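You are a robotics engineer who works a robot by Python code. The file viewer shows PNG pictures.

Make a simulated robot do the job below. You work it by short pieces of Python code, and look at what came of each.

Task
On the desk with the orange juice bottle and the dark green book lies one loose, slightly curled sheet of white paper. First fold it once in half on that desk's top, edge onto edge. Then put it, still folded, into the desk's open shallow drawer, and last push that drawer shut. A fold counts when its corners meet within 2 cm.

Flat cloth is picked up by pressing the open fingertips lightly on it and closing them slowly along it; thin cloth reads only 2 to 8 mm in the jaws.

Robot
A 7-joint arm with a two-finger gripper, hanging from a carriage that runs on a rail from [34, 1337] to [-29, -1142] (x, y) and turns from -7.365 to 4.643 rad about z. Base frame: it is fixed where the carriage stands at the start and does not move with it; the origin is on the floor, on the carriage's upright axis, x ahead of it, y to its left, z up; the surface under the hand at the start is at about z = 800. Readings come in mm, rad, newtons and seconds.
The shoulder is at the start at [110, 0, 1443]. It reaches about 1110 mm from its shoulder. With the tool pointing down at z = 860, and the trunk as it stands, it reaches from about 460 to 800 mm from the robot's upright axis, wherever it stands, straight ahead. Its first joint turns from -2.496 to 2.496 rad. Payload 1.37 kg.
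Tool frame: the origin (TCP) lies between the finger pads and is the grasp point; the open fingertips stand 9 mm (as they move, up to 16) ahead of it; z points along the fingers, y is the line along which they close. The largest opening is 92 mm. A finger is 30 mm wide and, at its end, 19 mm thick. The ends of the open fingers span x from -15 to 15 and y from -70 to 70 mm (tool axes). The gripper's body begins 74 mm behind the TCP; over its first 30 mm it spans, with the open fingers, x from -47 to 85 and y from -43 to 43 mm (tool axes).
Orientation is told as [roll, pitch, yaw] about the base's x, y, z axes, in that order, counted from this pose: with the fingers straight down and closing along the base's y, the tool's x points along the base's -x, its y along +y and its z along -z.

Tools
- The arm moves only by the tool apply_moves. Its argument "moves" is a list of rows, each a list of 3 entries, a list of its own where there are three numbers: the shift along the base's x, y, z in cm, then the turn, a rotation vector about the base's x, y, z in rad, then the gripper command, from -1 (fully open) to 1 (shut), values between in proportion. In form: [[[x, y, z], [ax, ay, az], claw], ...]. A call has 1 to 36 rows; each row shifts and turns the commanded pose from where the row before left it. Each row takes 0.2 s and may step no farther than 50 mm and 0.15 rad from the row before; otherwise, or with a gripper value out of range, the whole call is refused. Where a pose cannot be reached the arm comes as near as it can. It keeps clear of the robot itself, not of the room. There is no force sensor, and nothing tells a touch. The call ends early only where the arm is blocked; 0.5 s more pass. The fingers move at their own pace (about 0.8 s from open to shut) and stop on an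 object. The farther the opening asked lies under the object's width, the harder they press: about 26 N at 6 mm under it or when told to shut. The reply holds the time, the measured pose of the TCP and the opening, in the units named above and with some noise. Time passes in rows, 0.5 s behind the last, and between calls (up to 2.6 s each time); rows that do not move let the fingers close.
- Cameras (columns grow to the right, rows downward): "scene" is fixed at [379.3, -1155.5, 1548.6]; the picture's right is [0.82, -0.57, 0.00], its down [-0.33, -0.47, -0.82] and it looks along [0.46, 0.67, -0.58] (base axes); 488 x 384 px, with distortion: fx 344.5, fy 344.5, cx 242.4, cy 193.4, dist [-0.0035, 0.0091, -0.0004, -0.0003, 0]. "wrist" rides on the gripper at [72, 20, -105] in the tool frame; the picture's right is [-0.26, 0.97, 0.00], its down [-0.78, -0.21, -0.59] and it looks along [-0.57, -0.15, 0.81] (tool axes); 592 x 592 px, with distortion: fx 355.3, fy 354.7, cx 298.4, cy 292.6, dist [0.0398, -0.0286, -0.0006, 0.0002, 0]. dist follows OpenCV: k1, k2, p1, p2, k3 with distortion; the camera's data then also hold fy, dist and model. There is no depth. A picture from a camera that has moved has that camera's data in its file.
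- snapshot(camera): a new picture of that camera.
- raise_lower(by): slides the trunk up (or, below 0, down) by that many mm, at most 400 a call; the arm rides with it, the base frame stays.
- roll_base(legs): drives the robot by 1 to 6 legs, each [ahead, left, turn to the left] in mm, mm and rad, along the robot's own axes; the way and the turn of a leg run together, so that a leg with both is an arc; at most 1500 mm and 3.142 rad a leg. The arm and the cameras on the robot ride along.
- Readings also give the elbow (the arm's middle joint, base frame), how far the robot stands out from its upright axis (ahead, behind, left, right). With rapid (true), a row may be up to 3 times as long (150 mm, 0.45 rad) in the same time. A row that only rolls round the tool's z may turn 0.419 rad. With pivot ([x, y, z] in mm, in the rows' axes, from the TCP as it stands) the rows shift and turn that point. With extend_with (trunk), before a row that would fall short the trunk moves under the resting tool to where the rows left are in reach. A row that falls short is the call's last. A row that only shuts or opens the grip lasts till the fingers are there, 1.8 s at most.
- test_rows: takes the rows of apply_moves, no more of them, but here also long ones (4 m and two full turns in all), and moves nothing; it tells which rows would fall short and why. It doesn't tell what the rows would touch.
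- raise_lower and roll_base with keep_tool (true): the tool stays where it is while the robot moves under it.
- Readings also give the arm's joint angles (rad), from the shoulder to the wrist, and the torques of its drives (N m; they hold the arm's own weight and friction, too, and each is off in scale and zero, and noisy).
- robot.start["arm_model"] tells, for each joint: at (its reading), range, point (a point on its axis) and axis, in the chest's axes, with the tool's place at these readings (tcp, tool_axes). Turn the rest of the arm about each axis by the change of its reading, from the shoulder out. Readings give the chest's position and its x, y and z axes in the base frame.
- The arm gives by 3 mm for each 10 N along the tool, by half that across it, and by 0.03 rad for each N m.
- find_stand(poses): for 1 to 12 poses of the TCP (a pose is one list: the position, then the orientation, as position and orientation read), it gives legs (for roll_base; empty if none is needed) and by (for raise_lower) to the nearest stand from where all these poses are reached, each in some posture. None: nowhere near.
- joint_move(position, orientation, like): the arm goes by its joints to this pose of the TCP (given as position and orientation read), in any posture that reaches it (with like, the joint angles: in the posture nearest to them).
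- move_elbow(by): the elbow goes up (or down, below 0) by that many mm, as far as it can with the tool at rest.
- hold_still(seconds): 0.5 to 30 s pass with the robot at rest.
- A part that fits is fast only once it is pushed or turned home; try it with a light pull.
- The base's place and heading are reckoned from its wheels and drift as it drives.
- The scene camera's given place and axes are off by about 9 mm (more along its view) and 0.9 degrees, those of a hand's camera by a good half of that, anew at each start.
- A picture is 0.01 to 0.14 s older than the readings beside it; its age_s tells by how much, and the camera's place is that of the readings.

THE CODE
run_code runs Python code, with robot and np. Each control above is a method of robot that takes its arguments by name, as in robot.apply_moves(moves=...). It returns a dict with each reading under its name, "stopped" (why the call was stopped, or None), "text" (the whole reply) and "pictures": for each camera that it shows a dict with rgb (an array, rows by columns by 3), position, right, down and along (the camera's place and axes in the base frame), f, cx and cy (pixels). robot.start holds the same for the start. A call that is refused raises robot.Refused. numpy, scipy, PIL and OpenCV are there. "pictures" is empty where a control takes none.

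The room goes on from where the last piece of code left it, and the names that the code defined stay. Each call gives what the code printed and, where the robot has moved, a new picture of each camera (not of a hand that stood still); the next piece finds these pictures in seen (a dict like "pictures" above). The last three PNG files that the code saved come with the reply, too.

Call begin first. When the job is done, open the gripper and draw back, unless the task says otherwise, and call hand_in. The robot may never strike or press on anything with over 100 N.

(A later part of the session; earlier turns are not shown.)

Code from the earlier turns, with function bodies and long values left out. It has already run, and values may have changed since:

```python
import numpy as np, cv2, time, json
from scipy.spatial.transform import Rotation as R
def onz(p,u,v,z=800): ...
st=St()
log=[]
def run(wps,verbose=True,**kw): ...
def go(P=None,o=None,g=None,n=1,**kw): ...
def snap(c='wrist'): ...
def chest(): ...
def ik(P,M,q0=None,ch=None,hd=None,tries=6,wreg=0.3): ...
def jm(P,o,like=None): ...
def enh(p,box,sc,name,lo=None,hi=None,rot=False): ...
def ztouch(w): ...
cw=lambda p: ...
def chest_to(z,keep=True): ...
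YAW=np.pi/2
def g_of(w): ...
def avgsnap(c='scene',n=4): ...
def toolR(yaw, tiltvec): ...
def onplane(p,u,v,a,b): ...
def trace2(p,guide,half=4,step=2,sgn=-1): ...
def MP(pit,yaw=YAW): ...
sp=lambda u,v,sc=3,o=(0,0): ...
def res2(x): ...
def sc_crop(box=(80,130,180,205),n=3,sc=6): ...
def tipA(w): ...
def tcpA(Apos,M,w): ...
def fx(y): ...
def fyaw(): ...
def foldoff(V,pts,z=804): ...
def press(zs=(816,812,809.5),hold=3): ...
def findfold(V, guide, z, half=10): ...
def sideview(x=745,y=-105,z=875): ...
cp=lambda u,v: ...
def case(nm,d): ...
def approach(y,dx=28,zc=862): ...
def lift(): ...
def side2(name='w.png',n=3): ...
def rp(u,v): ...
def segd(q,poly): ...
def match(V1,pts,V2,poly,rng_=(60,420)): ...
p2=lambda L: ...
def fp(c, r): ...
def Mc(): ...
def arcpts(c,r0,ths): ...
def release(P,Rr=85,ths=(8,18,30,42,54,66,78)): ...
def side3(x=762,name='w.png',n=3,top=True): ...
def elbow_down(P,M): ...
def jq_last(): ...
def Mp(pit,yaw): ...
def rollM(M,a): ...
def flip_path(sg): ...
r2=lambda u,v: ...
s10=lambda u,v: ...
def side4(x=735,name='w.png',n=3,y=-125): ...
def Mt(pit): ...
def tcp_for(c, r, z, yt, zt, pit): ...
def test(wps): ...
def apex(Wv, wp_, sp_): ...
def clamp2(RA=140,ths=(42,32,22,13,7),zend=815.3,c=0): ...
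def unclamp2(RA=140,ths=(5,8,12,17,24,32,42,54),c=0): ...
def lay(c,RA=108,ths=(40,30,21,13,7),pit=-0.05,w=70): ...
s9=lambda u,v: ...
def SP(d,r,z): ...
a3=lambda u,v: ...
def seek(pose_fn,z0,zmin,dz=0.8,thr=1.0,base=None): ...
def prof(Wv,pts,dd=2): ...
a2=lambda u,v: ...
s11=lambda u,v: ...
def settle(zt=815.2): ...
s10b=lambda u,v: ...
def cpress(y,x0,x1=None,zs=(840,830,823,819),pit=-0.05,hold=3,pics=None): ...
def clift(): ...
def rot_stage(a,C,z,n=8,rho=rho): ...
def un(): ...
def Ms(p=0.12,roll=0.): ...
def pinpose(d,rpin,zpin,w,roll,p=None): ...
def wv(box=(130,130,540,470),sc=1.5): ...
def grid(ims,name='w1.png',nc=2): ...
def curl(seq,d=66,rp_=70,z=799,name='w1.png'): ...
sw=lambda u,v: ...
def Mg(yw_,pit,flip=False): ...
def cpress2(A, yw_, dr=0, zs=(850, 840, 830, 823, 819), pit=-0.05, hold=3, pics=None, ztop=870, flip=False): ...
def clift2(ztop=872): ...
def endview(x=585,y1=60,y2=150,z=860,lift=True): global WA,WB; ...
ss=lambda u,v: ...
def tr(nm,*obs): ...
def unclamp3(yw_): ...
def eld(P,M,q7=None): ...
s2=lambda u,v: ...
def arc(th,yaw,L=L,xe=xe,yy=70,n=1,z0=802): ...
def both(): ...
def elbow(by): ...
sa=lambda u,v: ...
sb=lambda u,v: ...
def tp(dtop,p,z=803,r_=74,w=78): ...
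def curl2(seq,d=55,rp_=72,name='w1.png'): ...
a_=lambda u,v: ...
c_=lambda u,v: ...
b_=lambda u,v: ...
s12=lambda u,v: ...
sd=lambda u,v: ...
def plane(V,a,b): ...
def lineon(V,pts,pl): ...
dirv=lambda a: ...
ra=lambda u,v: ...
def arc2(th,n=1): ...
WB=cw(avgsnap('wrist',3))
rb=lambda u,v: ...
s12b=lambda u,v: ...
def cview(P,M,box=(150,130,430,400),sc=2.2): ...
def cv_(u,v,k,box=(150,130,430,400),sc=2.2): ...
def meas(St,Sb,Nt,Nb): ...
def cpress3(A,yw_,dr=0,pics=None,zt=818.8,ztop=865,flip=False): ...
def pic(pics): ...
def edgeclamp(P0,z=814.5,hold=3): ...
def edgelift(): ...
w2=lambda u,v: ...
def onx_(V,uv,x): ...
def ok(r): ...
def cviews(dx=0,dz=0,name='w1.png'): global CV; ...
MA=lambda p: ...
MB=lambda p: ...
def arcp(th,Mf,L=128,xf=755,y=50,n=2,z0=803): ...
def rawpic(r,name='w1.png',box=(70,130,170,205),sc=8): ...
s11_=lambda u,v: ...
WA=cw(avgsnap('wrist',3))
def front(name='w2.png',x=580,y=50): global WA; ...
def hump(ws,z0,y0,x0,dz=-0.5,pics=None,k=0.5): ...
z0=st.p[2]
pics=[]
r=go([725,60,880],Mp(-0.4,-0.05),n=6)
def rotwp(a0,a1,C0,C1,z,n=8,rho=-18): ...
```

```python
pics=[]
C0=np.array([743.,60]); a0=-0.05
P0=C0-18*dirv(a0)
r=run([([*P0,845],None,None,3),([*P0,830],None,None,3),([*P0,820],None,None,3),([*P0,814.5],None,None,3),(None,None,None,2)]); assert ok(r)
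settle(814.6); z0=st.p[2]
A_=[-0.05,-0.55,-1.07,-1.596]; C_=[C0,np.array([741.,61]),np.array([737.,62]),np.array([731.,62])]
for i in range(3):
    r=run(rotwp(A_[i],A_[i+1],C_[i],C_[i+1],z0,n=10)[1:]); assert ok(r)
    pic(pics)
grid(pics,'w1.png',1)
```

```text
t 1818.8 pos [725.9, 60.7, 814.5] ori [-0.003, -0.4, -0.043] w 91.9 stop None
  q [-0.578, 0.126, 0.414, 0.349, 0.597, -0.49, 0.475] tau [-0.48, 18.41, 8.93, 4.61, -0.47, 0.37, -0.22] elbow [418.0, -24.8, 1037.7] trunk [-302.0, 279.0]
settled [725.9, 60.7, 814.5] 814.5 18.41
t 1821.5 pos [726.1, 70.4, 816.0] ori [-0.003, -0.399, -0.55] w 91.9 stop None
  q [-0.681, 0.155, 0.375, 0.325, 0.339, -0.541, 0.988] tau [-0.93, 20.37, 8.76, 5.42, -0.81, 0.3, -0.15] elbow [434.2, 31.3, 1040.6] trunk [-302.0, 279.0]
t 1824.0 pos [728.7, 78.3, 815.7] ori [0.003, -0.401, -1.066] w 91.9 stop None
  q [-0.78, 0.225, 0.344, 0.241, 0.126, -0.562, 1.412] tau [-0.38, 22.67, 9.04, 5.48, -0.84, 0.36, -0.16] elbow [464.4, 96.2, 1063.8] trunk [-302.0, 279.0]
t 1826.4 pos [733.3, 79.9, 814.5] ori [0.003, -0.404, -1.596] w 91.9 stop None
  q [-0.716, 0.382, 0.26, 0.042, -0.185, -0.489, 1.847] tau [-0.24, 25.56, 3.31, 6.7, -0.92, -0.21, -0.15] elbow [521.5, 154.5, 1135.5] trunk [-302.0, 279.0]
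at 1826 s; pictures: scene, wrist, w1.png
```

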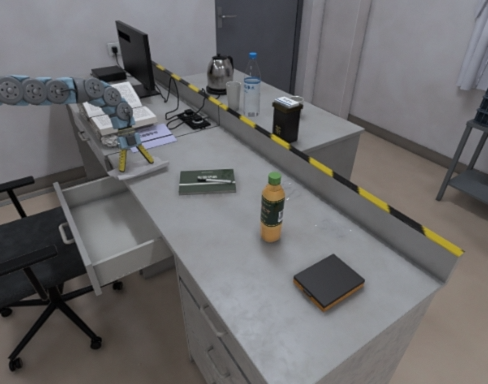

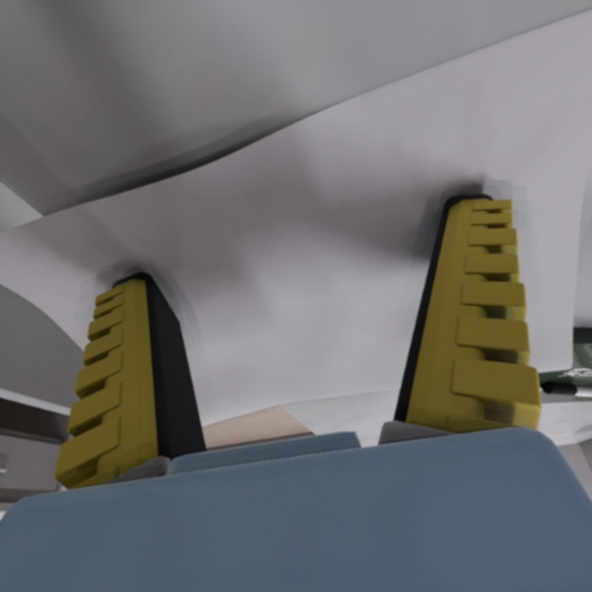

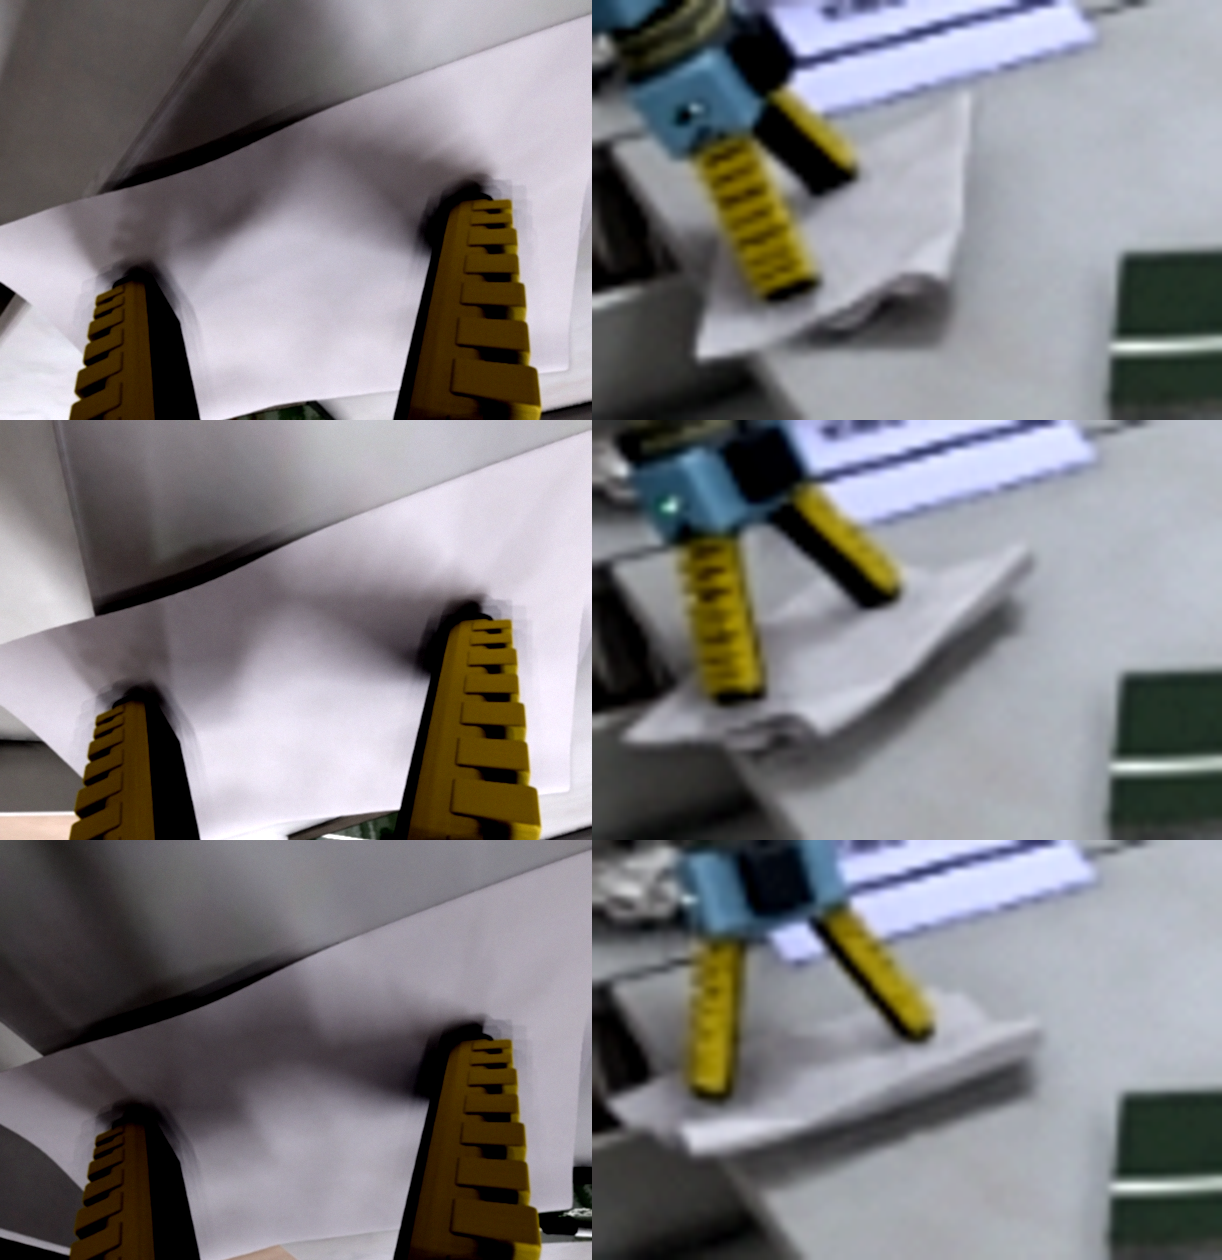

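```python
r=edgelift(); assert ok(r)
r=go([700,70,945],Mp(-0.3,-0.8),n=8); assert ok(r)
r=go([680,60,950],Mp(-0.3,0),n=8); assert ok(r)
if r['elbow'][2]>1130: r=elbow(-90)
chest_to(1440)
r=go([560,55,915],Mp(-0.55,0),n=8); assert ok(r)
def ends(x=545,name='w1.png'):
    global WA,WB
    go([x,45,850],Mp(-0.8,0.0),n=6,verbose=False)
    WA=cw(avgsnap('wrist',3)); enh(WA,(130,150,450,400),3.8,name,60,185,rot=True)
    go([x+20,55,895],Mp(-0.45,0.0),n=6,verbose=False)
    WB=cw(avgsnap('wrist',3)); enh(WB,(130,150,450,400),3.8,'w2.png',60,185,rot=True)
ep=lambda u,v: sp(1215-u,949-v,3.8,(130,150))
ends(520)
```

```text
t 1833.5 pos [701.0, 70.4, 946.0] ori [-0.002, -0.301, -0.792] w 91.9 stop None
  q [-0.78, 0.185, 0.602, 0.365, 0.806, -0.675, 1.293] tau [-0.71, 18.52, 9.96, 4.0, -0.82, 0.23, -0.22] elbow [456.6, 7.1, 1142.5] trunk [-302.0, 279.0]
t 1835.6 pos [681.4, 60.8, 950.6] ori [-0.001, -0.304, 0.006] w 91.6 stop None
  q [-0.445, 0.162, 0.585, 0.459, 1.105, -0.635, 0.635] tau [0.3, 19.21, 6.44, 2.31, -0.52, 0.3, -0.16] elbow [431.2, -73.3, 1129.3] trunk [-291.0, 290.0]
t 1837.4 pos [681.4, 60.7, 950.1] ori [0.003, -0.304, 0.004] w 91.8 stop None
  q [-0.546, 0.117, 0.578, 0.419, 1.009, -0.571, 0.597] tau [0.25, 18.66, 8.81, 3.7, -0.36, 0.44, -0.17] elbow [419.5, -65.2, 1160.9] trunk [-356.0, 225.0]
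t 1839.4 pos [561.4, 57.1, 913.6] ori [-0.003, -0.55, 0.002] w 91.8 stop None
  q [-0.18, -0.026, 0.501, 0.614, 0.682, -0.536, 0.866] tau [-0.2, 12.37, 1.55, 4.02, -0.8, 0.38, -0.21] elbow [280.1, -111.5, 1094.8] trunk [-356.0, 225.0]
at 1843 s; pictures: scene, wrist, w1.png, w2.png
```

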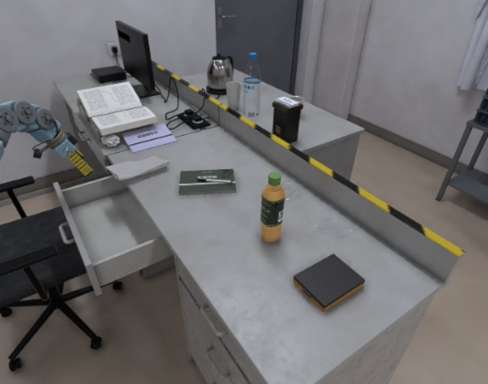

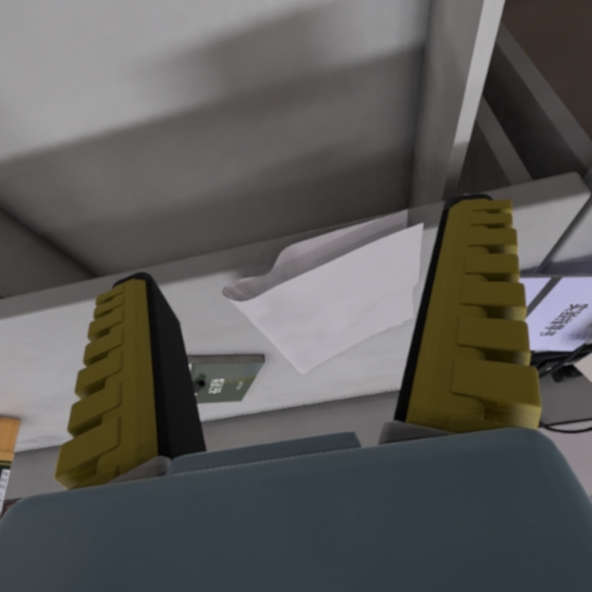

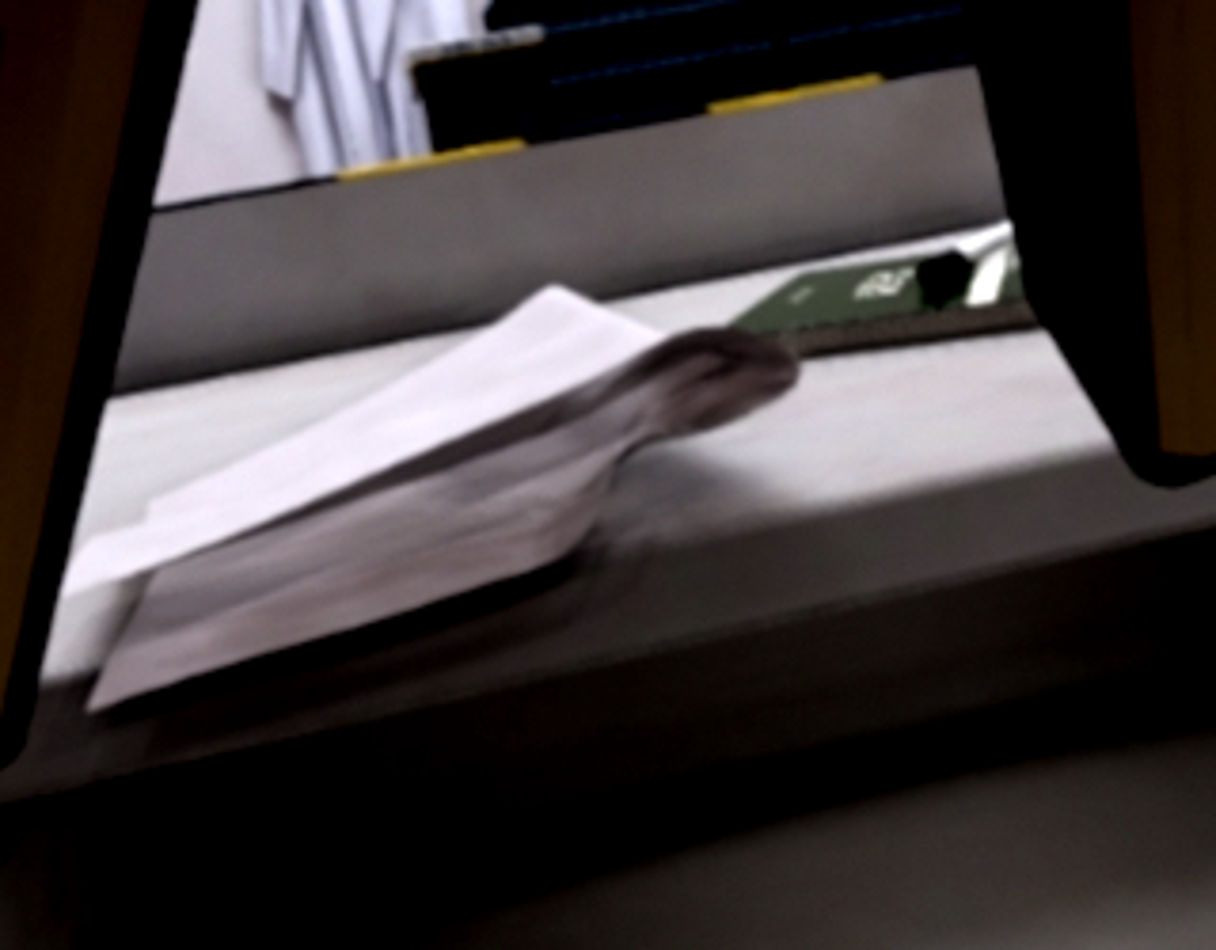

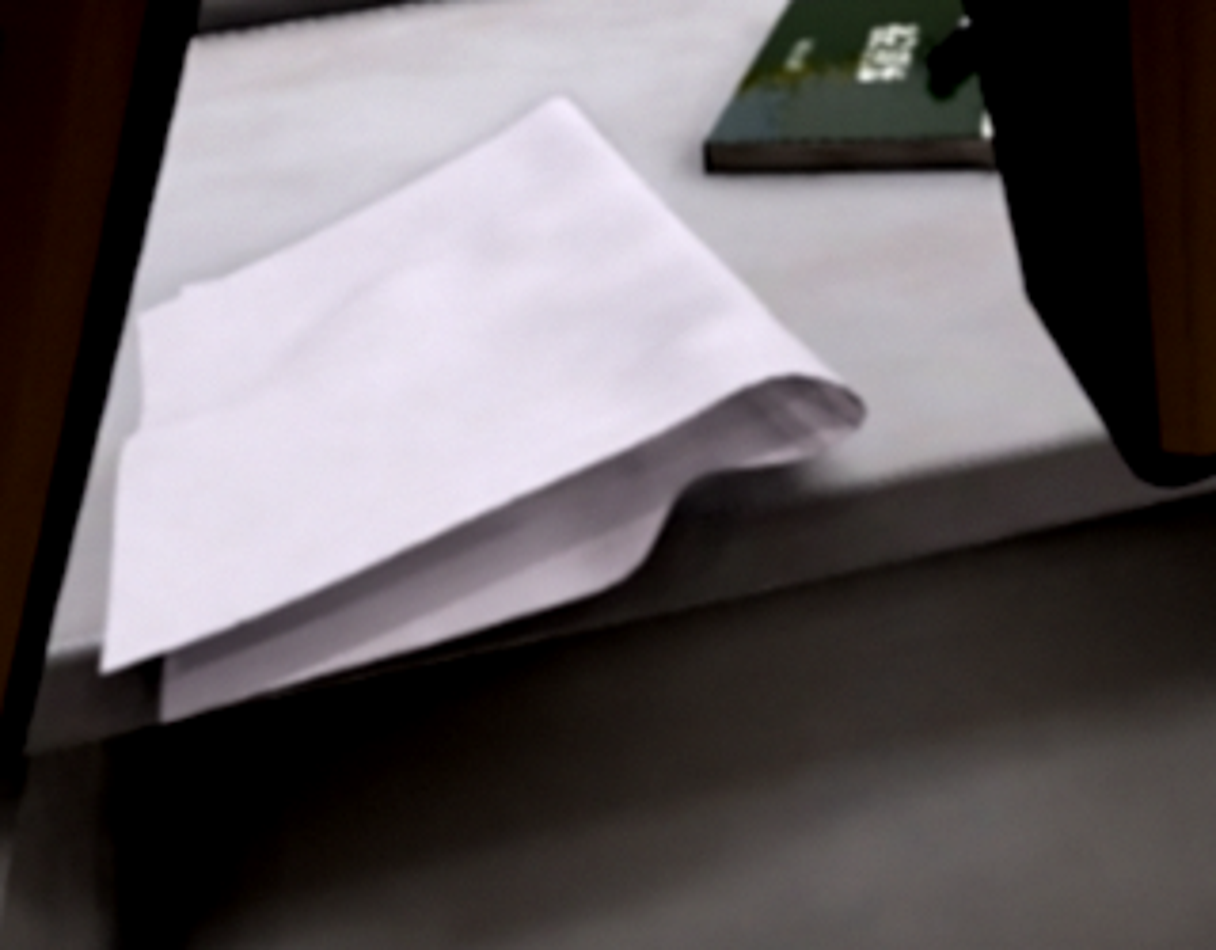

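```python
for nm,a,b in [('bc',(88,712),(162,721)),('tip',(800,368),(864,412)),('ku',(570,553),(625,579)),('kn',(625,450),(688,482)),('far',(553,286),(558,97)),('top',(705,329),(785,376))]:
    tr(nm,(WA,*ep(*a)),(WB,*ep(*b)))
pl=plane(WA,ep(160,565),ep(640,355))
print('top edge',lineon(WB,[ep(*p) for p in [(101,671),(300,597),(500,510),(700,412)]],pl))
print('desk',[onz(WB,*ep(*p)).round(0) for p in [(60,652),(900,480),(1090,440)]])
```

```text
bc [633.3 124.1 798.4] [0.2, 0.2]
tip [629.1 -11.4 832.6] [0.5, 0.5]
ku [629.3  36.4 808.1] [0.4, 0.4]
kn [632.6  22.2 823.8] [0.8, 0.8]
far [829.2   0.4 842.3] [0.7, 0.7]
top [629.6   4.  843.2] [1.3, 1.3]
top edge [array([626., 129., 818.]), array([622.,  93., 826.]), array([623.,  57., 834.]), array([628.,  19., 841.])]
desk [array([660., 144., 800.]), array([652., -29., 800.]), array([650., -72., 800.])]
at 1843 s; pictures: none, as the robot has not moved
```

```python
M0_=np.array([[0,0,1.],[1,0,0],[0,1,0]])  # columns: tool x=+Y, y=+Z, z=+X
def Mr(phi,eps=0.08,yw=-0.02): return R.from_rotvec([0,0,yw]).as_matrix()@R.from_rotvec([0,eps,0]).as_matrix()@R.from_rotvec([np.radians(phi),0,0]).as_matrix()@M0_
def piv(X,phi,loc=(-15,0,16),eps=0.08): M=Mr(phi,eps); return np.array(X,float)-M@np.array(loc,float),M
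chest_to(1461)
q0=[0.3,-0.1,-0.2,0.4,1.7,-0.14,2.6]
for X,phi in [([590,24,900],-20),([590,24,822],-20),([648,24,822],-20),([648,24,812],30),([648,24,804],90),([648,24,804],120)]:
    P,M=piv(X,phi); q,e=ik(P,M,q0=q0,tries=1,wreg=0.02); q0=q; print(phi,P.round(0),q.round(2),round(e,2))
print(chest(),log[-1]['joint angles'])
```

```text
t 1843.7 pos [540.5, 55.7, 895.6] ori [0.0, -0.454, 0.005] w 91.8 stop None
  q [-0.23, -0.042, 0.457, 0.59, 0.651, -0.538, 0.801] tau [-0.2, 13.0, 1.44, 4.26, -0.68, 0.63, -0.16] elbow [271.8, -104.5, 1094.0] trunk [-378.0, 203.0]
-20 [574.  38. 896.] [ 0.21 -0.14 -0.63  0.48  2.86  0.13  3.  ] 115.96
-20 [574.  38. 818.] [ 0.5  -0.16 -0.63  0.41  2.86  0.11  3.  ] 127.21
-20 [632.  38. 818.] [ 0.71 -0.14 -0.61  0.35  2.86  0.1   3.  ] 118.42
30 [633.  37. 821.] [ 2.46 -0.4  -0.4   0.43  2.86  0.61  2.28] 47.13
90 [633.  24. 820.] [ 2.46 -0.42 -0.47  0.46  2.76  0.61  3.  ] 71.66
120 [633.  17. 818.] [ 2.46 -0.42 -0.63  0.5   2.36  0.65  3.  ] 146.8
[  -1.4   -0.9 1462.8] [-0.159, -0.03, 0.447, 0.614, 0.686, -0.567, 0.785]
at 1844 s; pictures: scene, wrist
```

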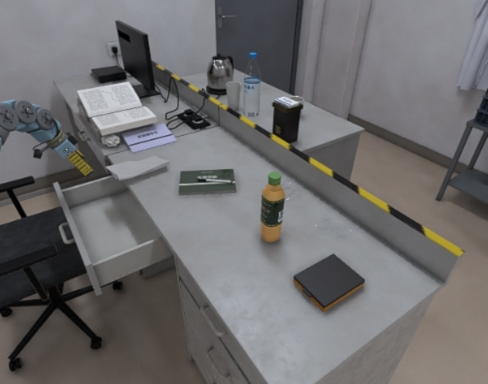

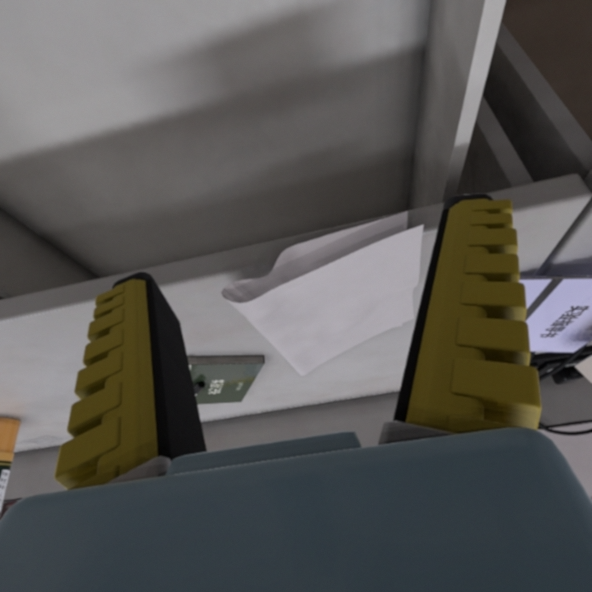

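```python
q0=[0.3,-0.1,-0.2,0.4,1.7,-0.14,-1.0]
for X,phi in [([590,24,900],-20),([590,24,822],-20),([648,24,822],-20),([648,24,812],30),([648,24,804],90),([648,24,804],120)]:
    P,M=piv(X,phi); q,e=ik(P,M,q0=q0,tries=1,wreg=0.02); q0=q; print(phi,P.round(0),q.round(2),round(e,2))
```

```text
-20 [574.  38. 896.] [ 0.25 -0.13 -0.21  0.41  1.88 -0.12 -1.13] 0.0
-20 [574.  38. 818.] [ 0.61 -0.11 -0.21  0.3   1.96 -0.23 -1.42] 0.0
-20 [632.  38. 818.] [ 0.69 -0.07 -0.25  0.25  1.94 -0.22 -1.51] 0.0
30 [633.  37. 821.] [ 0.75 -0.08 -0.27  0.25  1.84 -0.23 -0.59] 0.0
90 [633.  24. 820.] [ 0.81 -0.08 -0.27  0.26  1.76 -0.24  0.51] 0.0
120 [633.  17. 818.] [ 0.83 -0.08 -0.26  0.25  1.73 -0.25  1.05] 0.0
at 1844 s; pictures: none, as the robot has not moved
```

```python
r=go([570,45,930],n=4,verbose=False)
P,M=piv([590,24,930],-20); q,e=ik(P,M,q0=[0.25,-0.13,-0.21,0.41,1.88,-0.12,-1.13],tries=1,wreg=0.02); print(q.round(2),e)
r=jm(P,M,q); assert ok(r)
P,M=piv([615,24,823],-20)
r=run([(P,M,g_of(20),10),(None,None,None,2)]); assert ok(r)
def wz(name='w1.png',box=(120,60,480,400),sc=3.2,lo=50,hi=185):
    global WW
    WW=cw(avgsnap('wrist',2)); enh(WW,box,sc,name,lo,hi); return WW
wz()
```

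```text
[ 0.21 -0.15 -0.24  0.45  1.58 -0.11 -0.85] 2.0738159989255246e-05
t 1848.5 pos [573.7, 39.1, 924.9] ori [1.49, -0.346, -1.563] w 91.8 stop None
  q [0.253, -0.15, -0.258, 0.45, 1.532, -0.129, -0.841] tau [-0.79, 6.63, -6.61, 7.74, 0.37, -0.99, -0.1] elbow [111.8, 114.1, 995.9] trunk [-378.0, 203.0]
t 1851.0 pos [597.4, 38.2, 818.9] ori [1.485, -0.343, -1.561] w 21.5 stop None
  q [0.763, -0.112, -0.255, 0.288, 1.758, -0.251, -1.367] tau [-0.52, 4.43, -11.36, 5.23, 0.45, -1.55, -0.26] elbow [178.8, 116.8, 970.3] trunk [-378.0, 203.0]
at 1851 s; pictures: scene, wrist, w1.png
```

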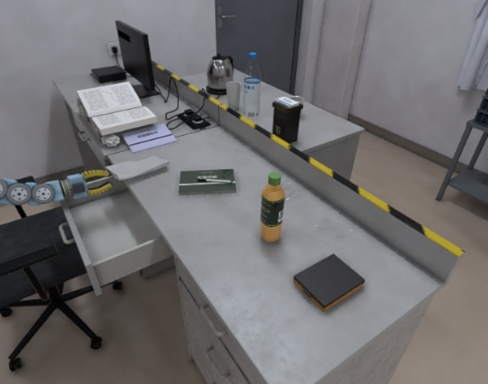

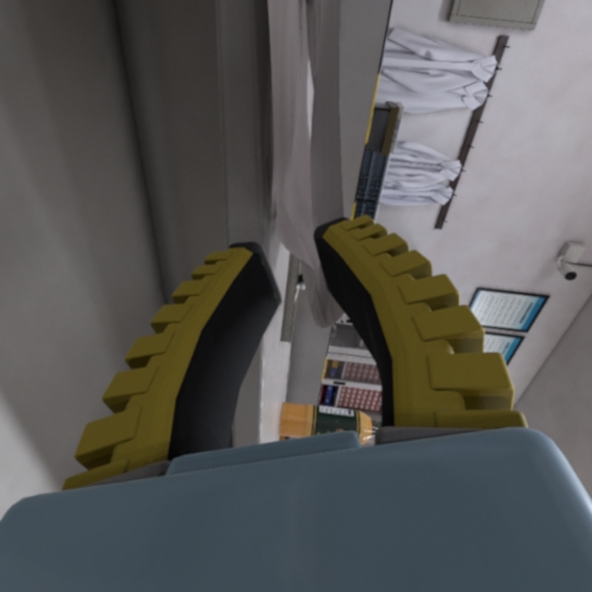

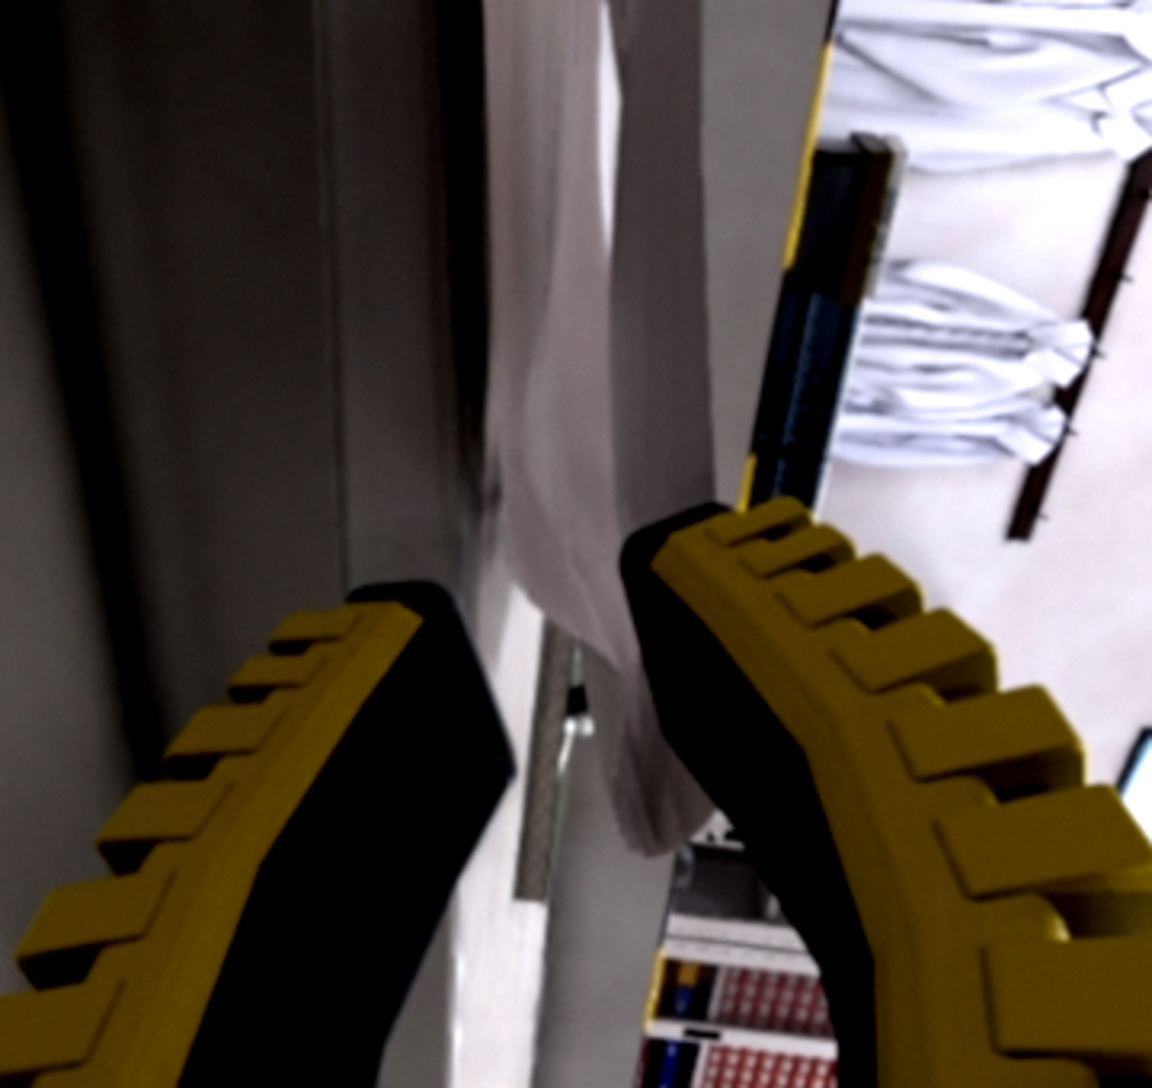

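```python
P,M=piv([628,24,818],-20)
r=run([(P,M,None,4),(None,None,None,1)]); assert ok(r)
wz()
```

```text
t 1852.3 pos [612.4, 38.9, 814.7] ori [1.485, -0.343, -1.561] w 21.5 stop None
  q [0.798, -0.099, -0.26, 0.267, 1.766, -0.251, -1.412] tau [-0.68, 5.43, -12.6, 6.25, 0.47, -1.42, -0.17] elbow [190.1, 114.3, 968.1] trunk [-378.0, 203.0]
at 1852 s; pictures: scene, wrist, w1.png
```

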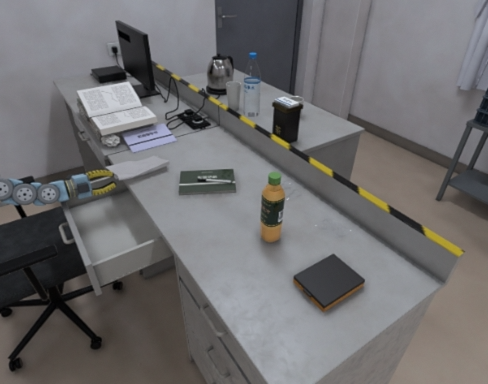

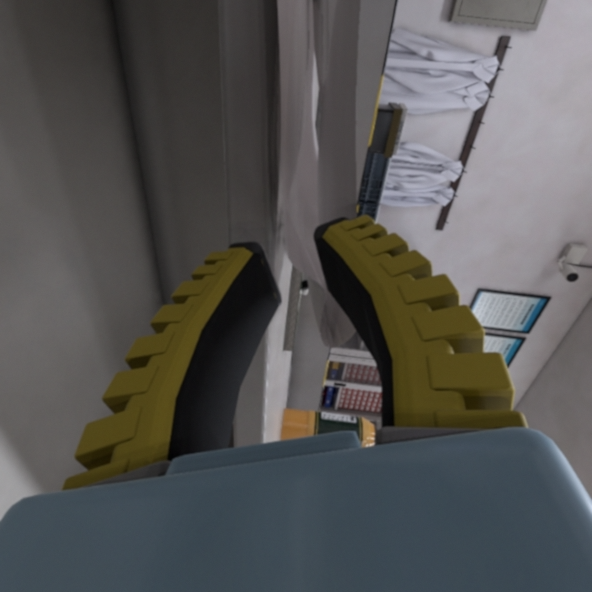

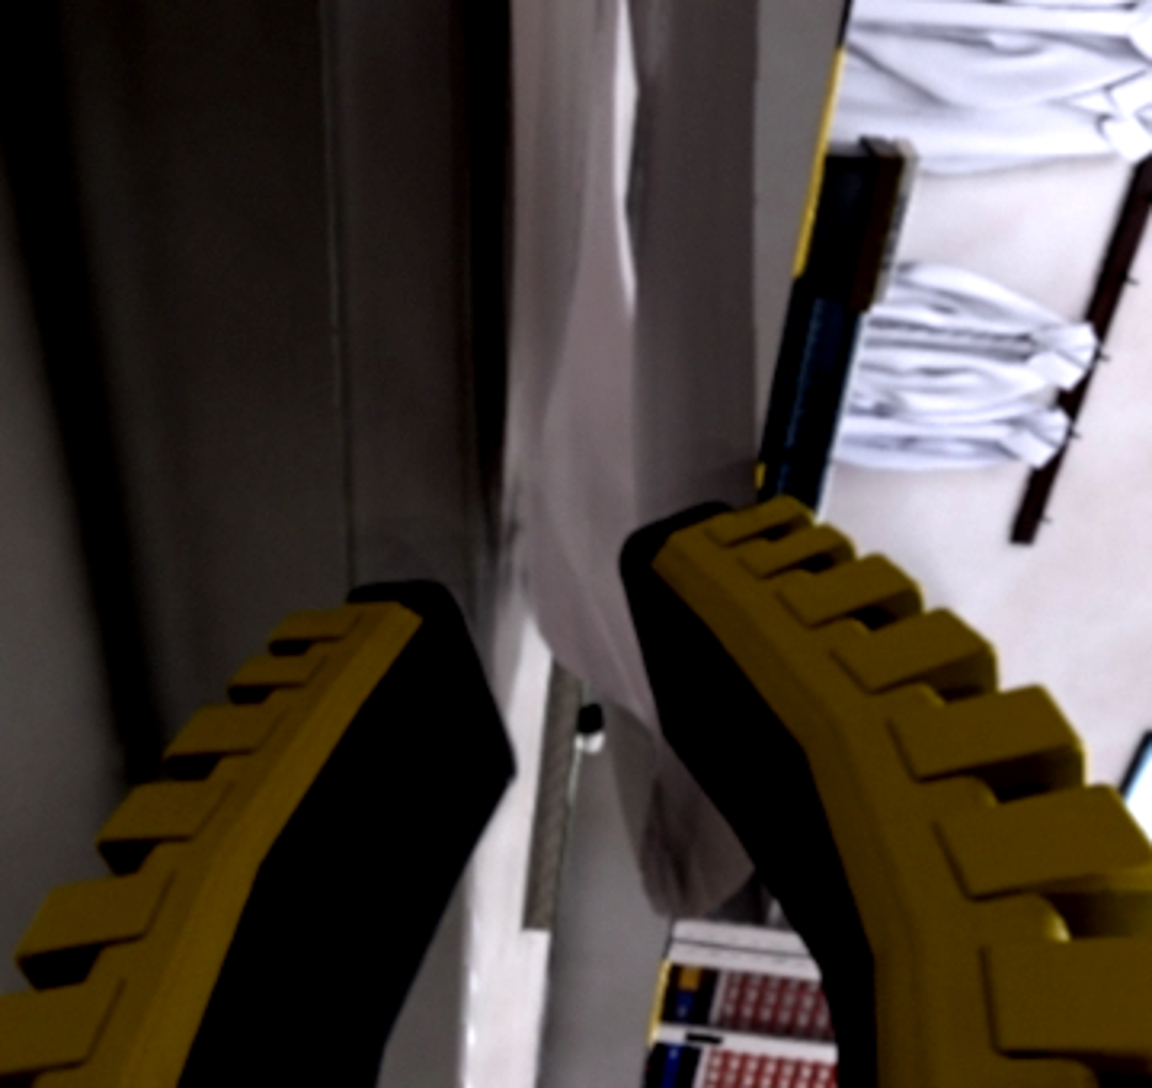

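```python
ims=[]
def wim(box=(160,100,460,400),sc=2.0,lo=50,hi=185):
    global WW
    WW=cw(snap('wrist')); im=np.clip((WW['rgb'][box[1]:box[3],box[0]:box[2]].astype(float)-lo)/(hi-lo),0,1)*255
    return cv2.resize(im.astype(np.uint8),None,fx=sc,fy=sc,interpolation=cv2.INTER_CUBIC)
def duo(): return np.hstack([wim(),sc_crop(box=(85,125,185,225),n=2,sc=6)])
for x in (636,645):
    P,M=piv([x,24.5,820],-20)
    r=run([(P,M,None,3),(None,None,None,1)]); assert ok(r)
    ims.append(duo())
grid(ims,'w1.png',1)
```

```text
t 1853.3 pos [620.3, 39.4, 816.4] ori [1.485, -0.343, -1.561] w 21.5 stop None
  q [0.799, -0.094, -0.269, 0.262, 1.761, -0.248, -1.421] tau [-0.89, 4.14, -12.8, 4.83, 0.42, -1.49, -0.07] elbow [198.1, 110.8, 972.8] trunk [-378.0, 203.0]
t 1854.3 pos [630.2, 38.7, 815.9] ori [1.485, -0.343, -1.561] w 21.5 stop None
  q [0.81, -0.087, -0.274, 0.255, 1.761, -0.246, -1.435] tau [-0.34, 5.16, -12.02, 5.82, 0.37, -1.48, -0.14] elbow [205.4, 106.6, 969.0] trunk [-378.0, 203.0]
at 1854 s; pictures: scene, wrist, w1.png
```

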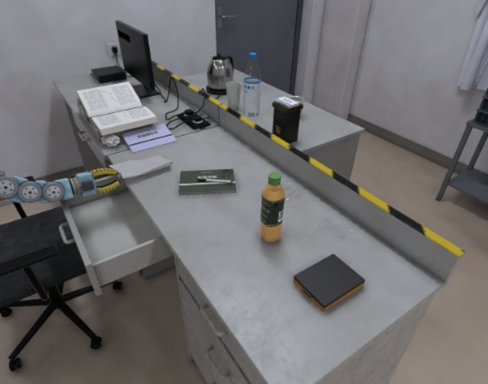

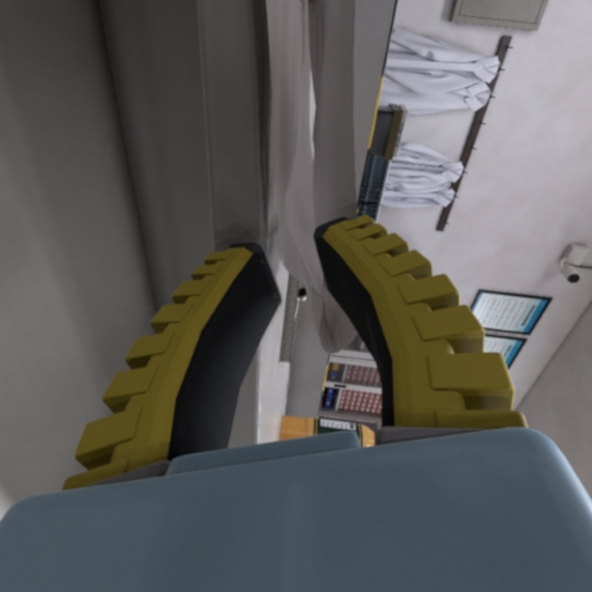

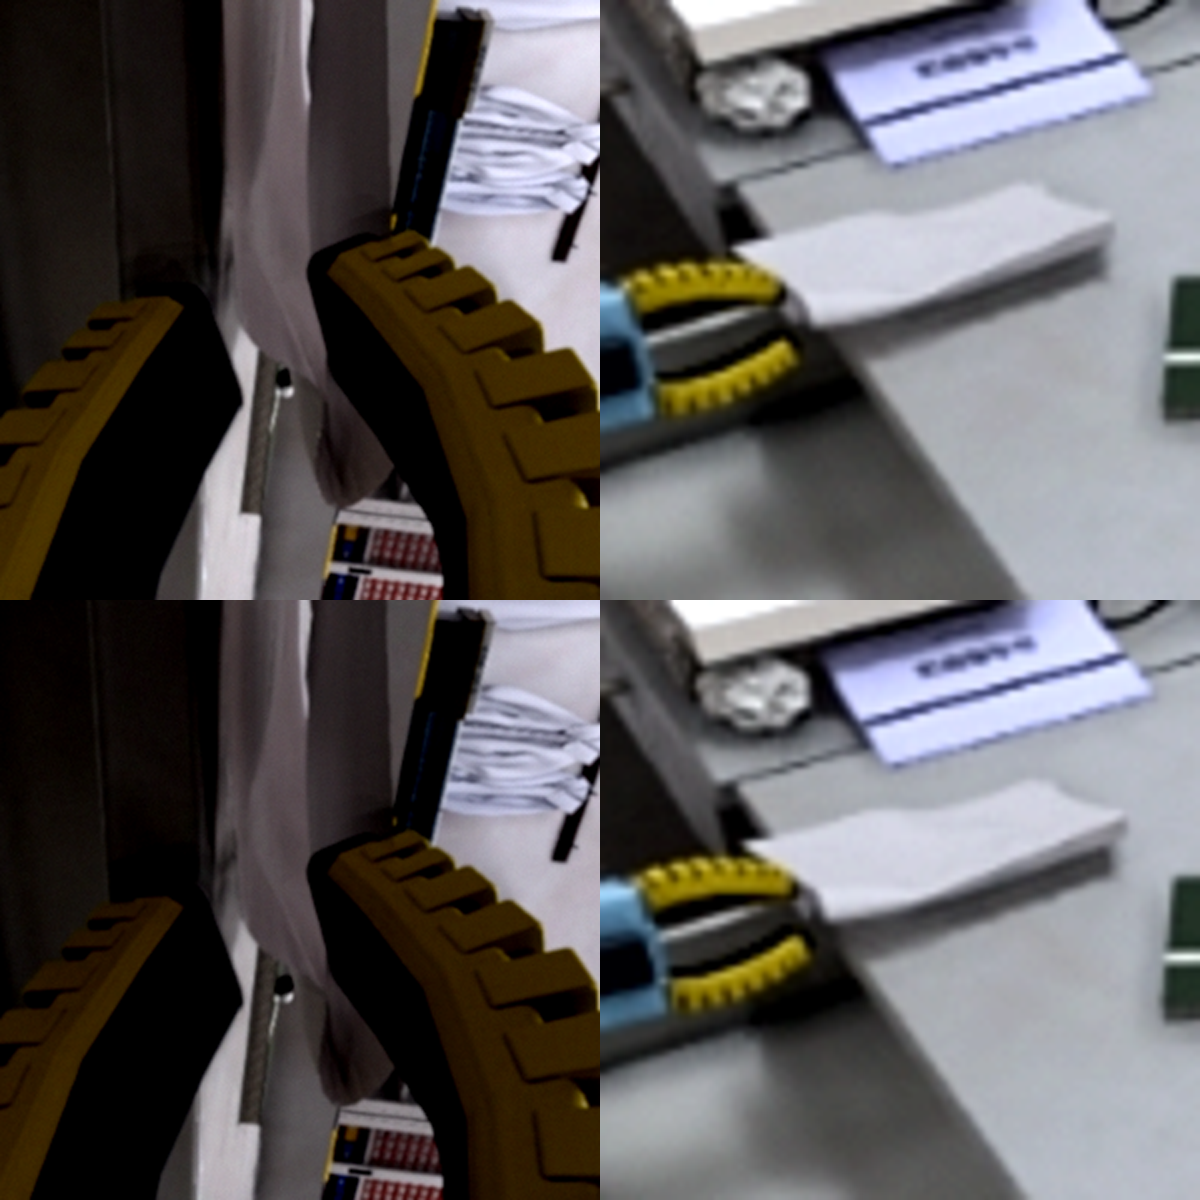

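```python
P,M=piv([590,24,825],-20); r=run([(P,M,None,6)]); assert ok(r)
P,M=piv([590,24,930],-20); r=run([(P,M,-1,8)]); assert ok(r)
q,e=ik(np.array([600,50,945.]),MA(-0.6),q0=[-0.2,0,0.45,0.55,0.6,-0.5,-0.8],tries=1,wreg=0.02); print(q.round(2),e)
r=jm([600,50,945],MA(-0.6),q); assert ok(r)
chest_to(1400)
r=go([745,60,935],MA(-0.1),n=10); assert ok(r)
WT=cw(avgsnap('wrist',3)); enh(WT,(0,0,592,450),2.0,'w1.png',70,185,rot=True)
```

```text
t 1855.9 pos [576.0, 39.2, 821.4] ori [1.485, -0.343, -1.558] w 21.5 stop None
  q [0.73, -0.131, -0.239, 0.309, 1.765, -0.253, -1.325] tau [0.64, 1.77, -10.07, 6.28, 0.6, -1.17, -0.26] elbow [157.8, 125.3, 973.2] trunk [-378.0, 203.0]
t 1857.9 pos [573.3, 39.0, 925.4] ori [1.481, -0.346, -1.557] w 92.0 stop None
  q [0.234, -0.148, -0.25, 0.452, 1.517, -0.12, -0.81] tau [-0.93, 7.18, -5.71, 9.38, 0.45, -0.1, -0.05] elbow [112.9, 107.9, 995.5] trunk [-378.0, 203.0]
[-0.24 -0.01  0.55  0.58  0.73 -0.5  -0.69] 0.0005376167944072246
t 1862.0 pos [600.8, 49.9, 945.1] ori [-0.598, -0.002, 1.572] w 92.0 stop None
  q [-0.232, -0.007, 0.539, 0.583, 0.721, -0.501, -0.707] tau [-0.64, 16.09, 2.56, 3.66, -0.84, 0.34, -0.17] elbow [303.9, -119.3, 1129.5] trunk [-378.0, 203.0]
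t 1863.6 pos [600.6, 49.7, 945.2] ori [-0.6, 0.001, 1.57] w 92.0 stop None
  q [-0.089, 0.035, 0.511, 0.632, 0.82, -0.569, -0.724] tau [-1.54, 14.51, 1.18, 2.99, -1.06, 0.47, -0.14] elbow [318.4, -118.9, 1092.8] trunk [-317.0, 264.0]
t 1866.2 pos [745.2, 61.3, 934.6] ori [-0.097, -0.001, 1.575] w 92.0 stop None
  q [-0.681, 0.267, 0.478, 0.255, 0.651, -0.63, -1.386] tau [-0.3, 21.82, 9.64, 4.64, -0.27, 0.21, -0.26] elbow [499.9, 18.1, 1158.6] trunk [-317.0, 264.0]
at 1866 s; pictures: scene, wrist, w1.png
```

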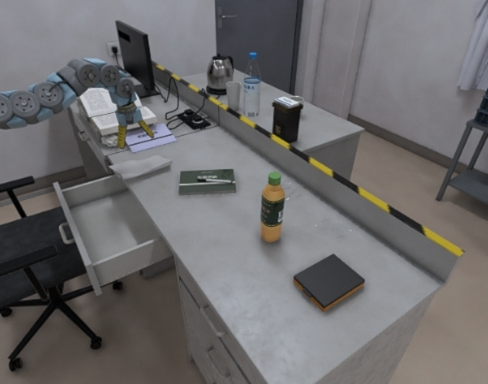

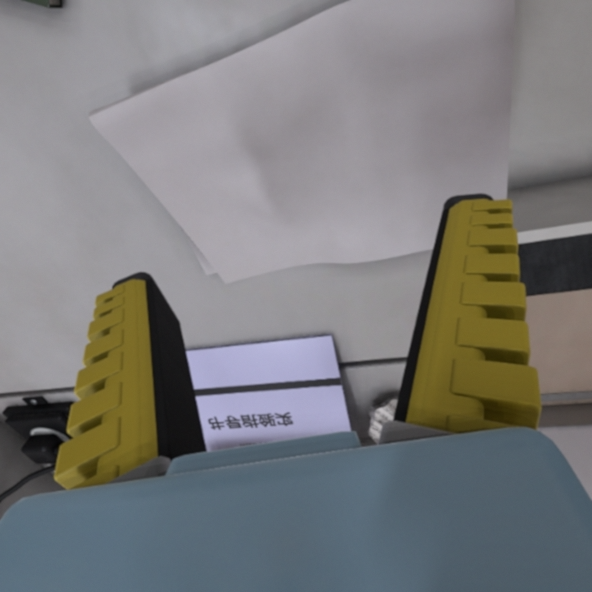

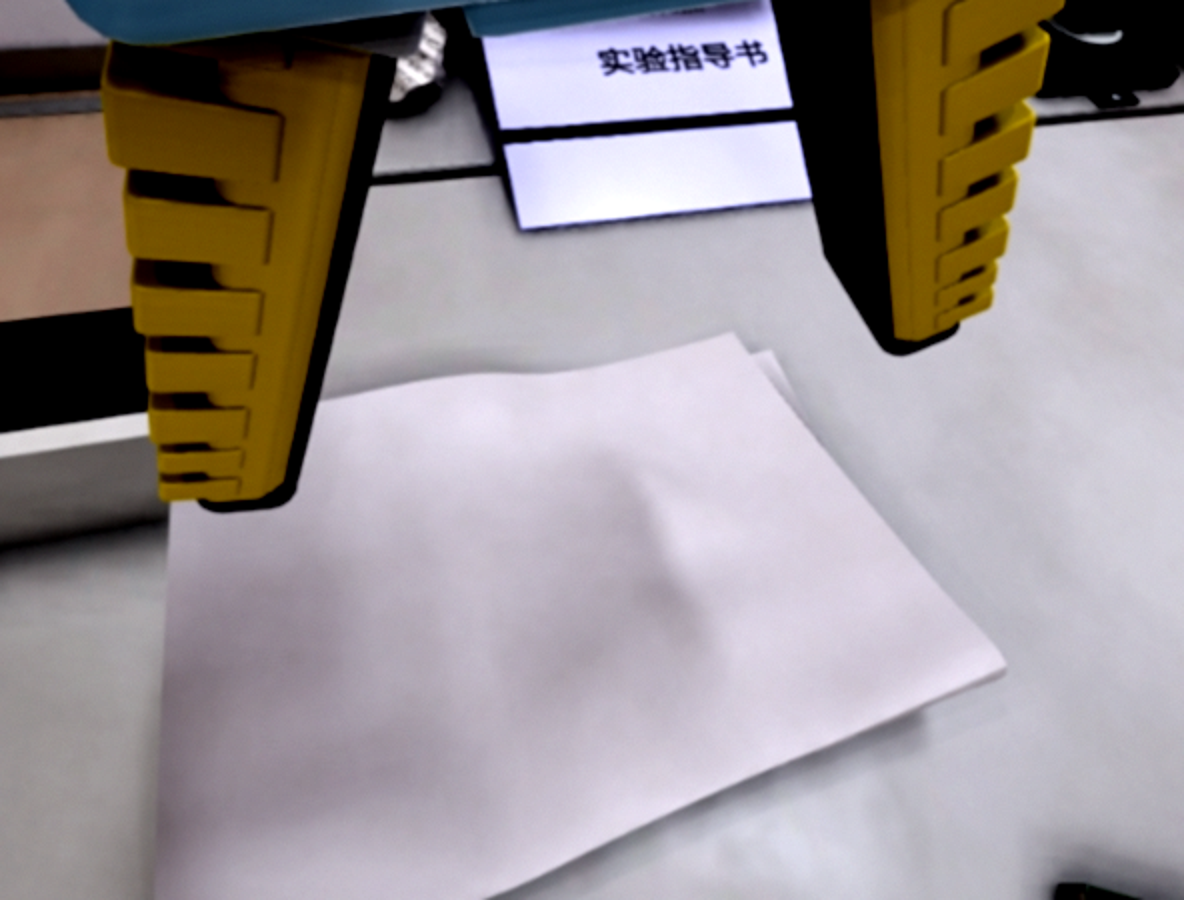

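```python
tp2=lambda u,v: sp(1183-u,899-v,2.0,(0,0))
for nm,uv,z in [('farfold',(1005,668),835),('Bfar',(733,333),805),('Afar',(772,350),805),('near edge',(168,520),825),('near edge2',(155,890),840),('dimple',(670,560),815)]:
    print(nm,onz(WT,*tp2(*uv),z).round(0))
r=go([735,-95,915],MA(0),n=6,verbose=False)
chest_to(1385)
r=go([735,-110,860],toolR(YAW-0.1,[0.5,0,0]),n=6)
V=cw(avgsnap('wrist',3)); enh(V,(100,150,480,420),3.2,'w1.png',60,185,rot=True)
```

```text
farfold [852.  -5. 835.]
Bfar [837. 133. 805.]
Afar [850. 122. 805.]
near edge [635.  91. 825.]
near edge2 [643.   3. 840.]
dimple [778.  49. 815.]
t 1868.9 pos [733.8, -93.9, 913.4] ori [-0.002, -0.003, 1.573] w 92.0 stop None
  q [-0.527, 0.309, 0.497, 0.185, 0.559, -0.623, -1.752] tau [0.39, 20.42, 8.83, 5.26, -0.18, -0.26, -0.23] elbow [510.2, -58.0, 1166.5] trunk [-305.0, 276.0]
t 1870.7 pos [733.8, -111.2, 859.0] ori [0.058, -0.495, 1.458] w 92.0 stop None
  q [-0.049, 0.421, 0.284, 0.016, 0.59, -0.548, -2.032] tau [-0.42, 27.48, 1.24, 5.89, 0.87, -0.45, -0.28] elbow [544.5, -146.7, 1174.3] trunk [-305.0, 276.0]
at 1871 s; pictures: scene, wrist, w1.png
```

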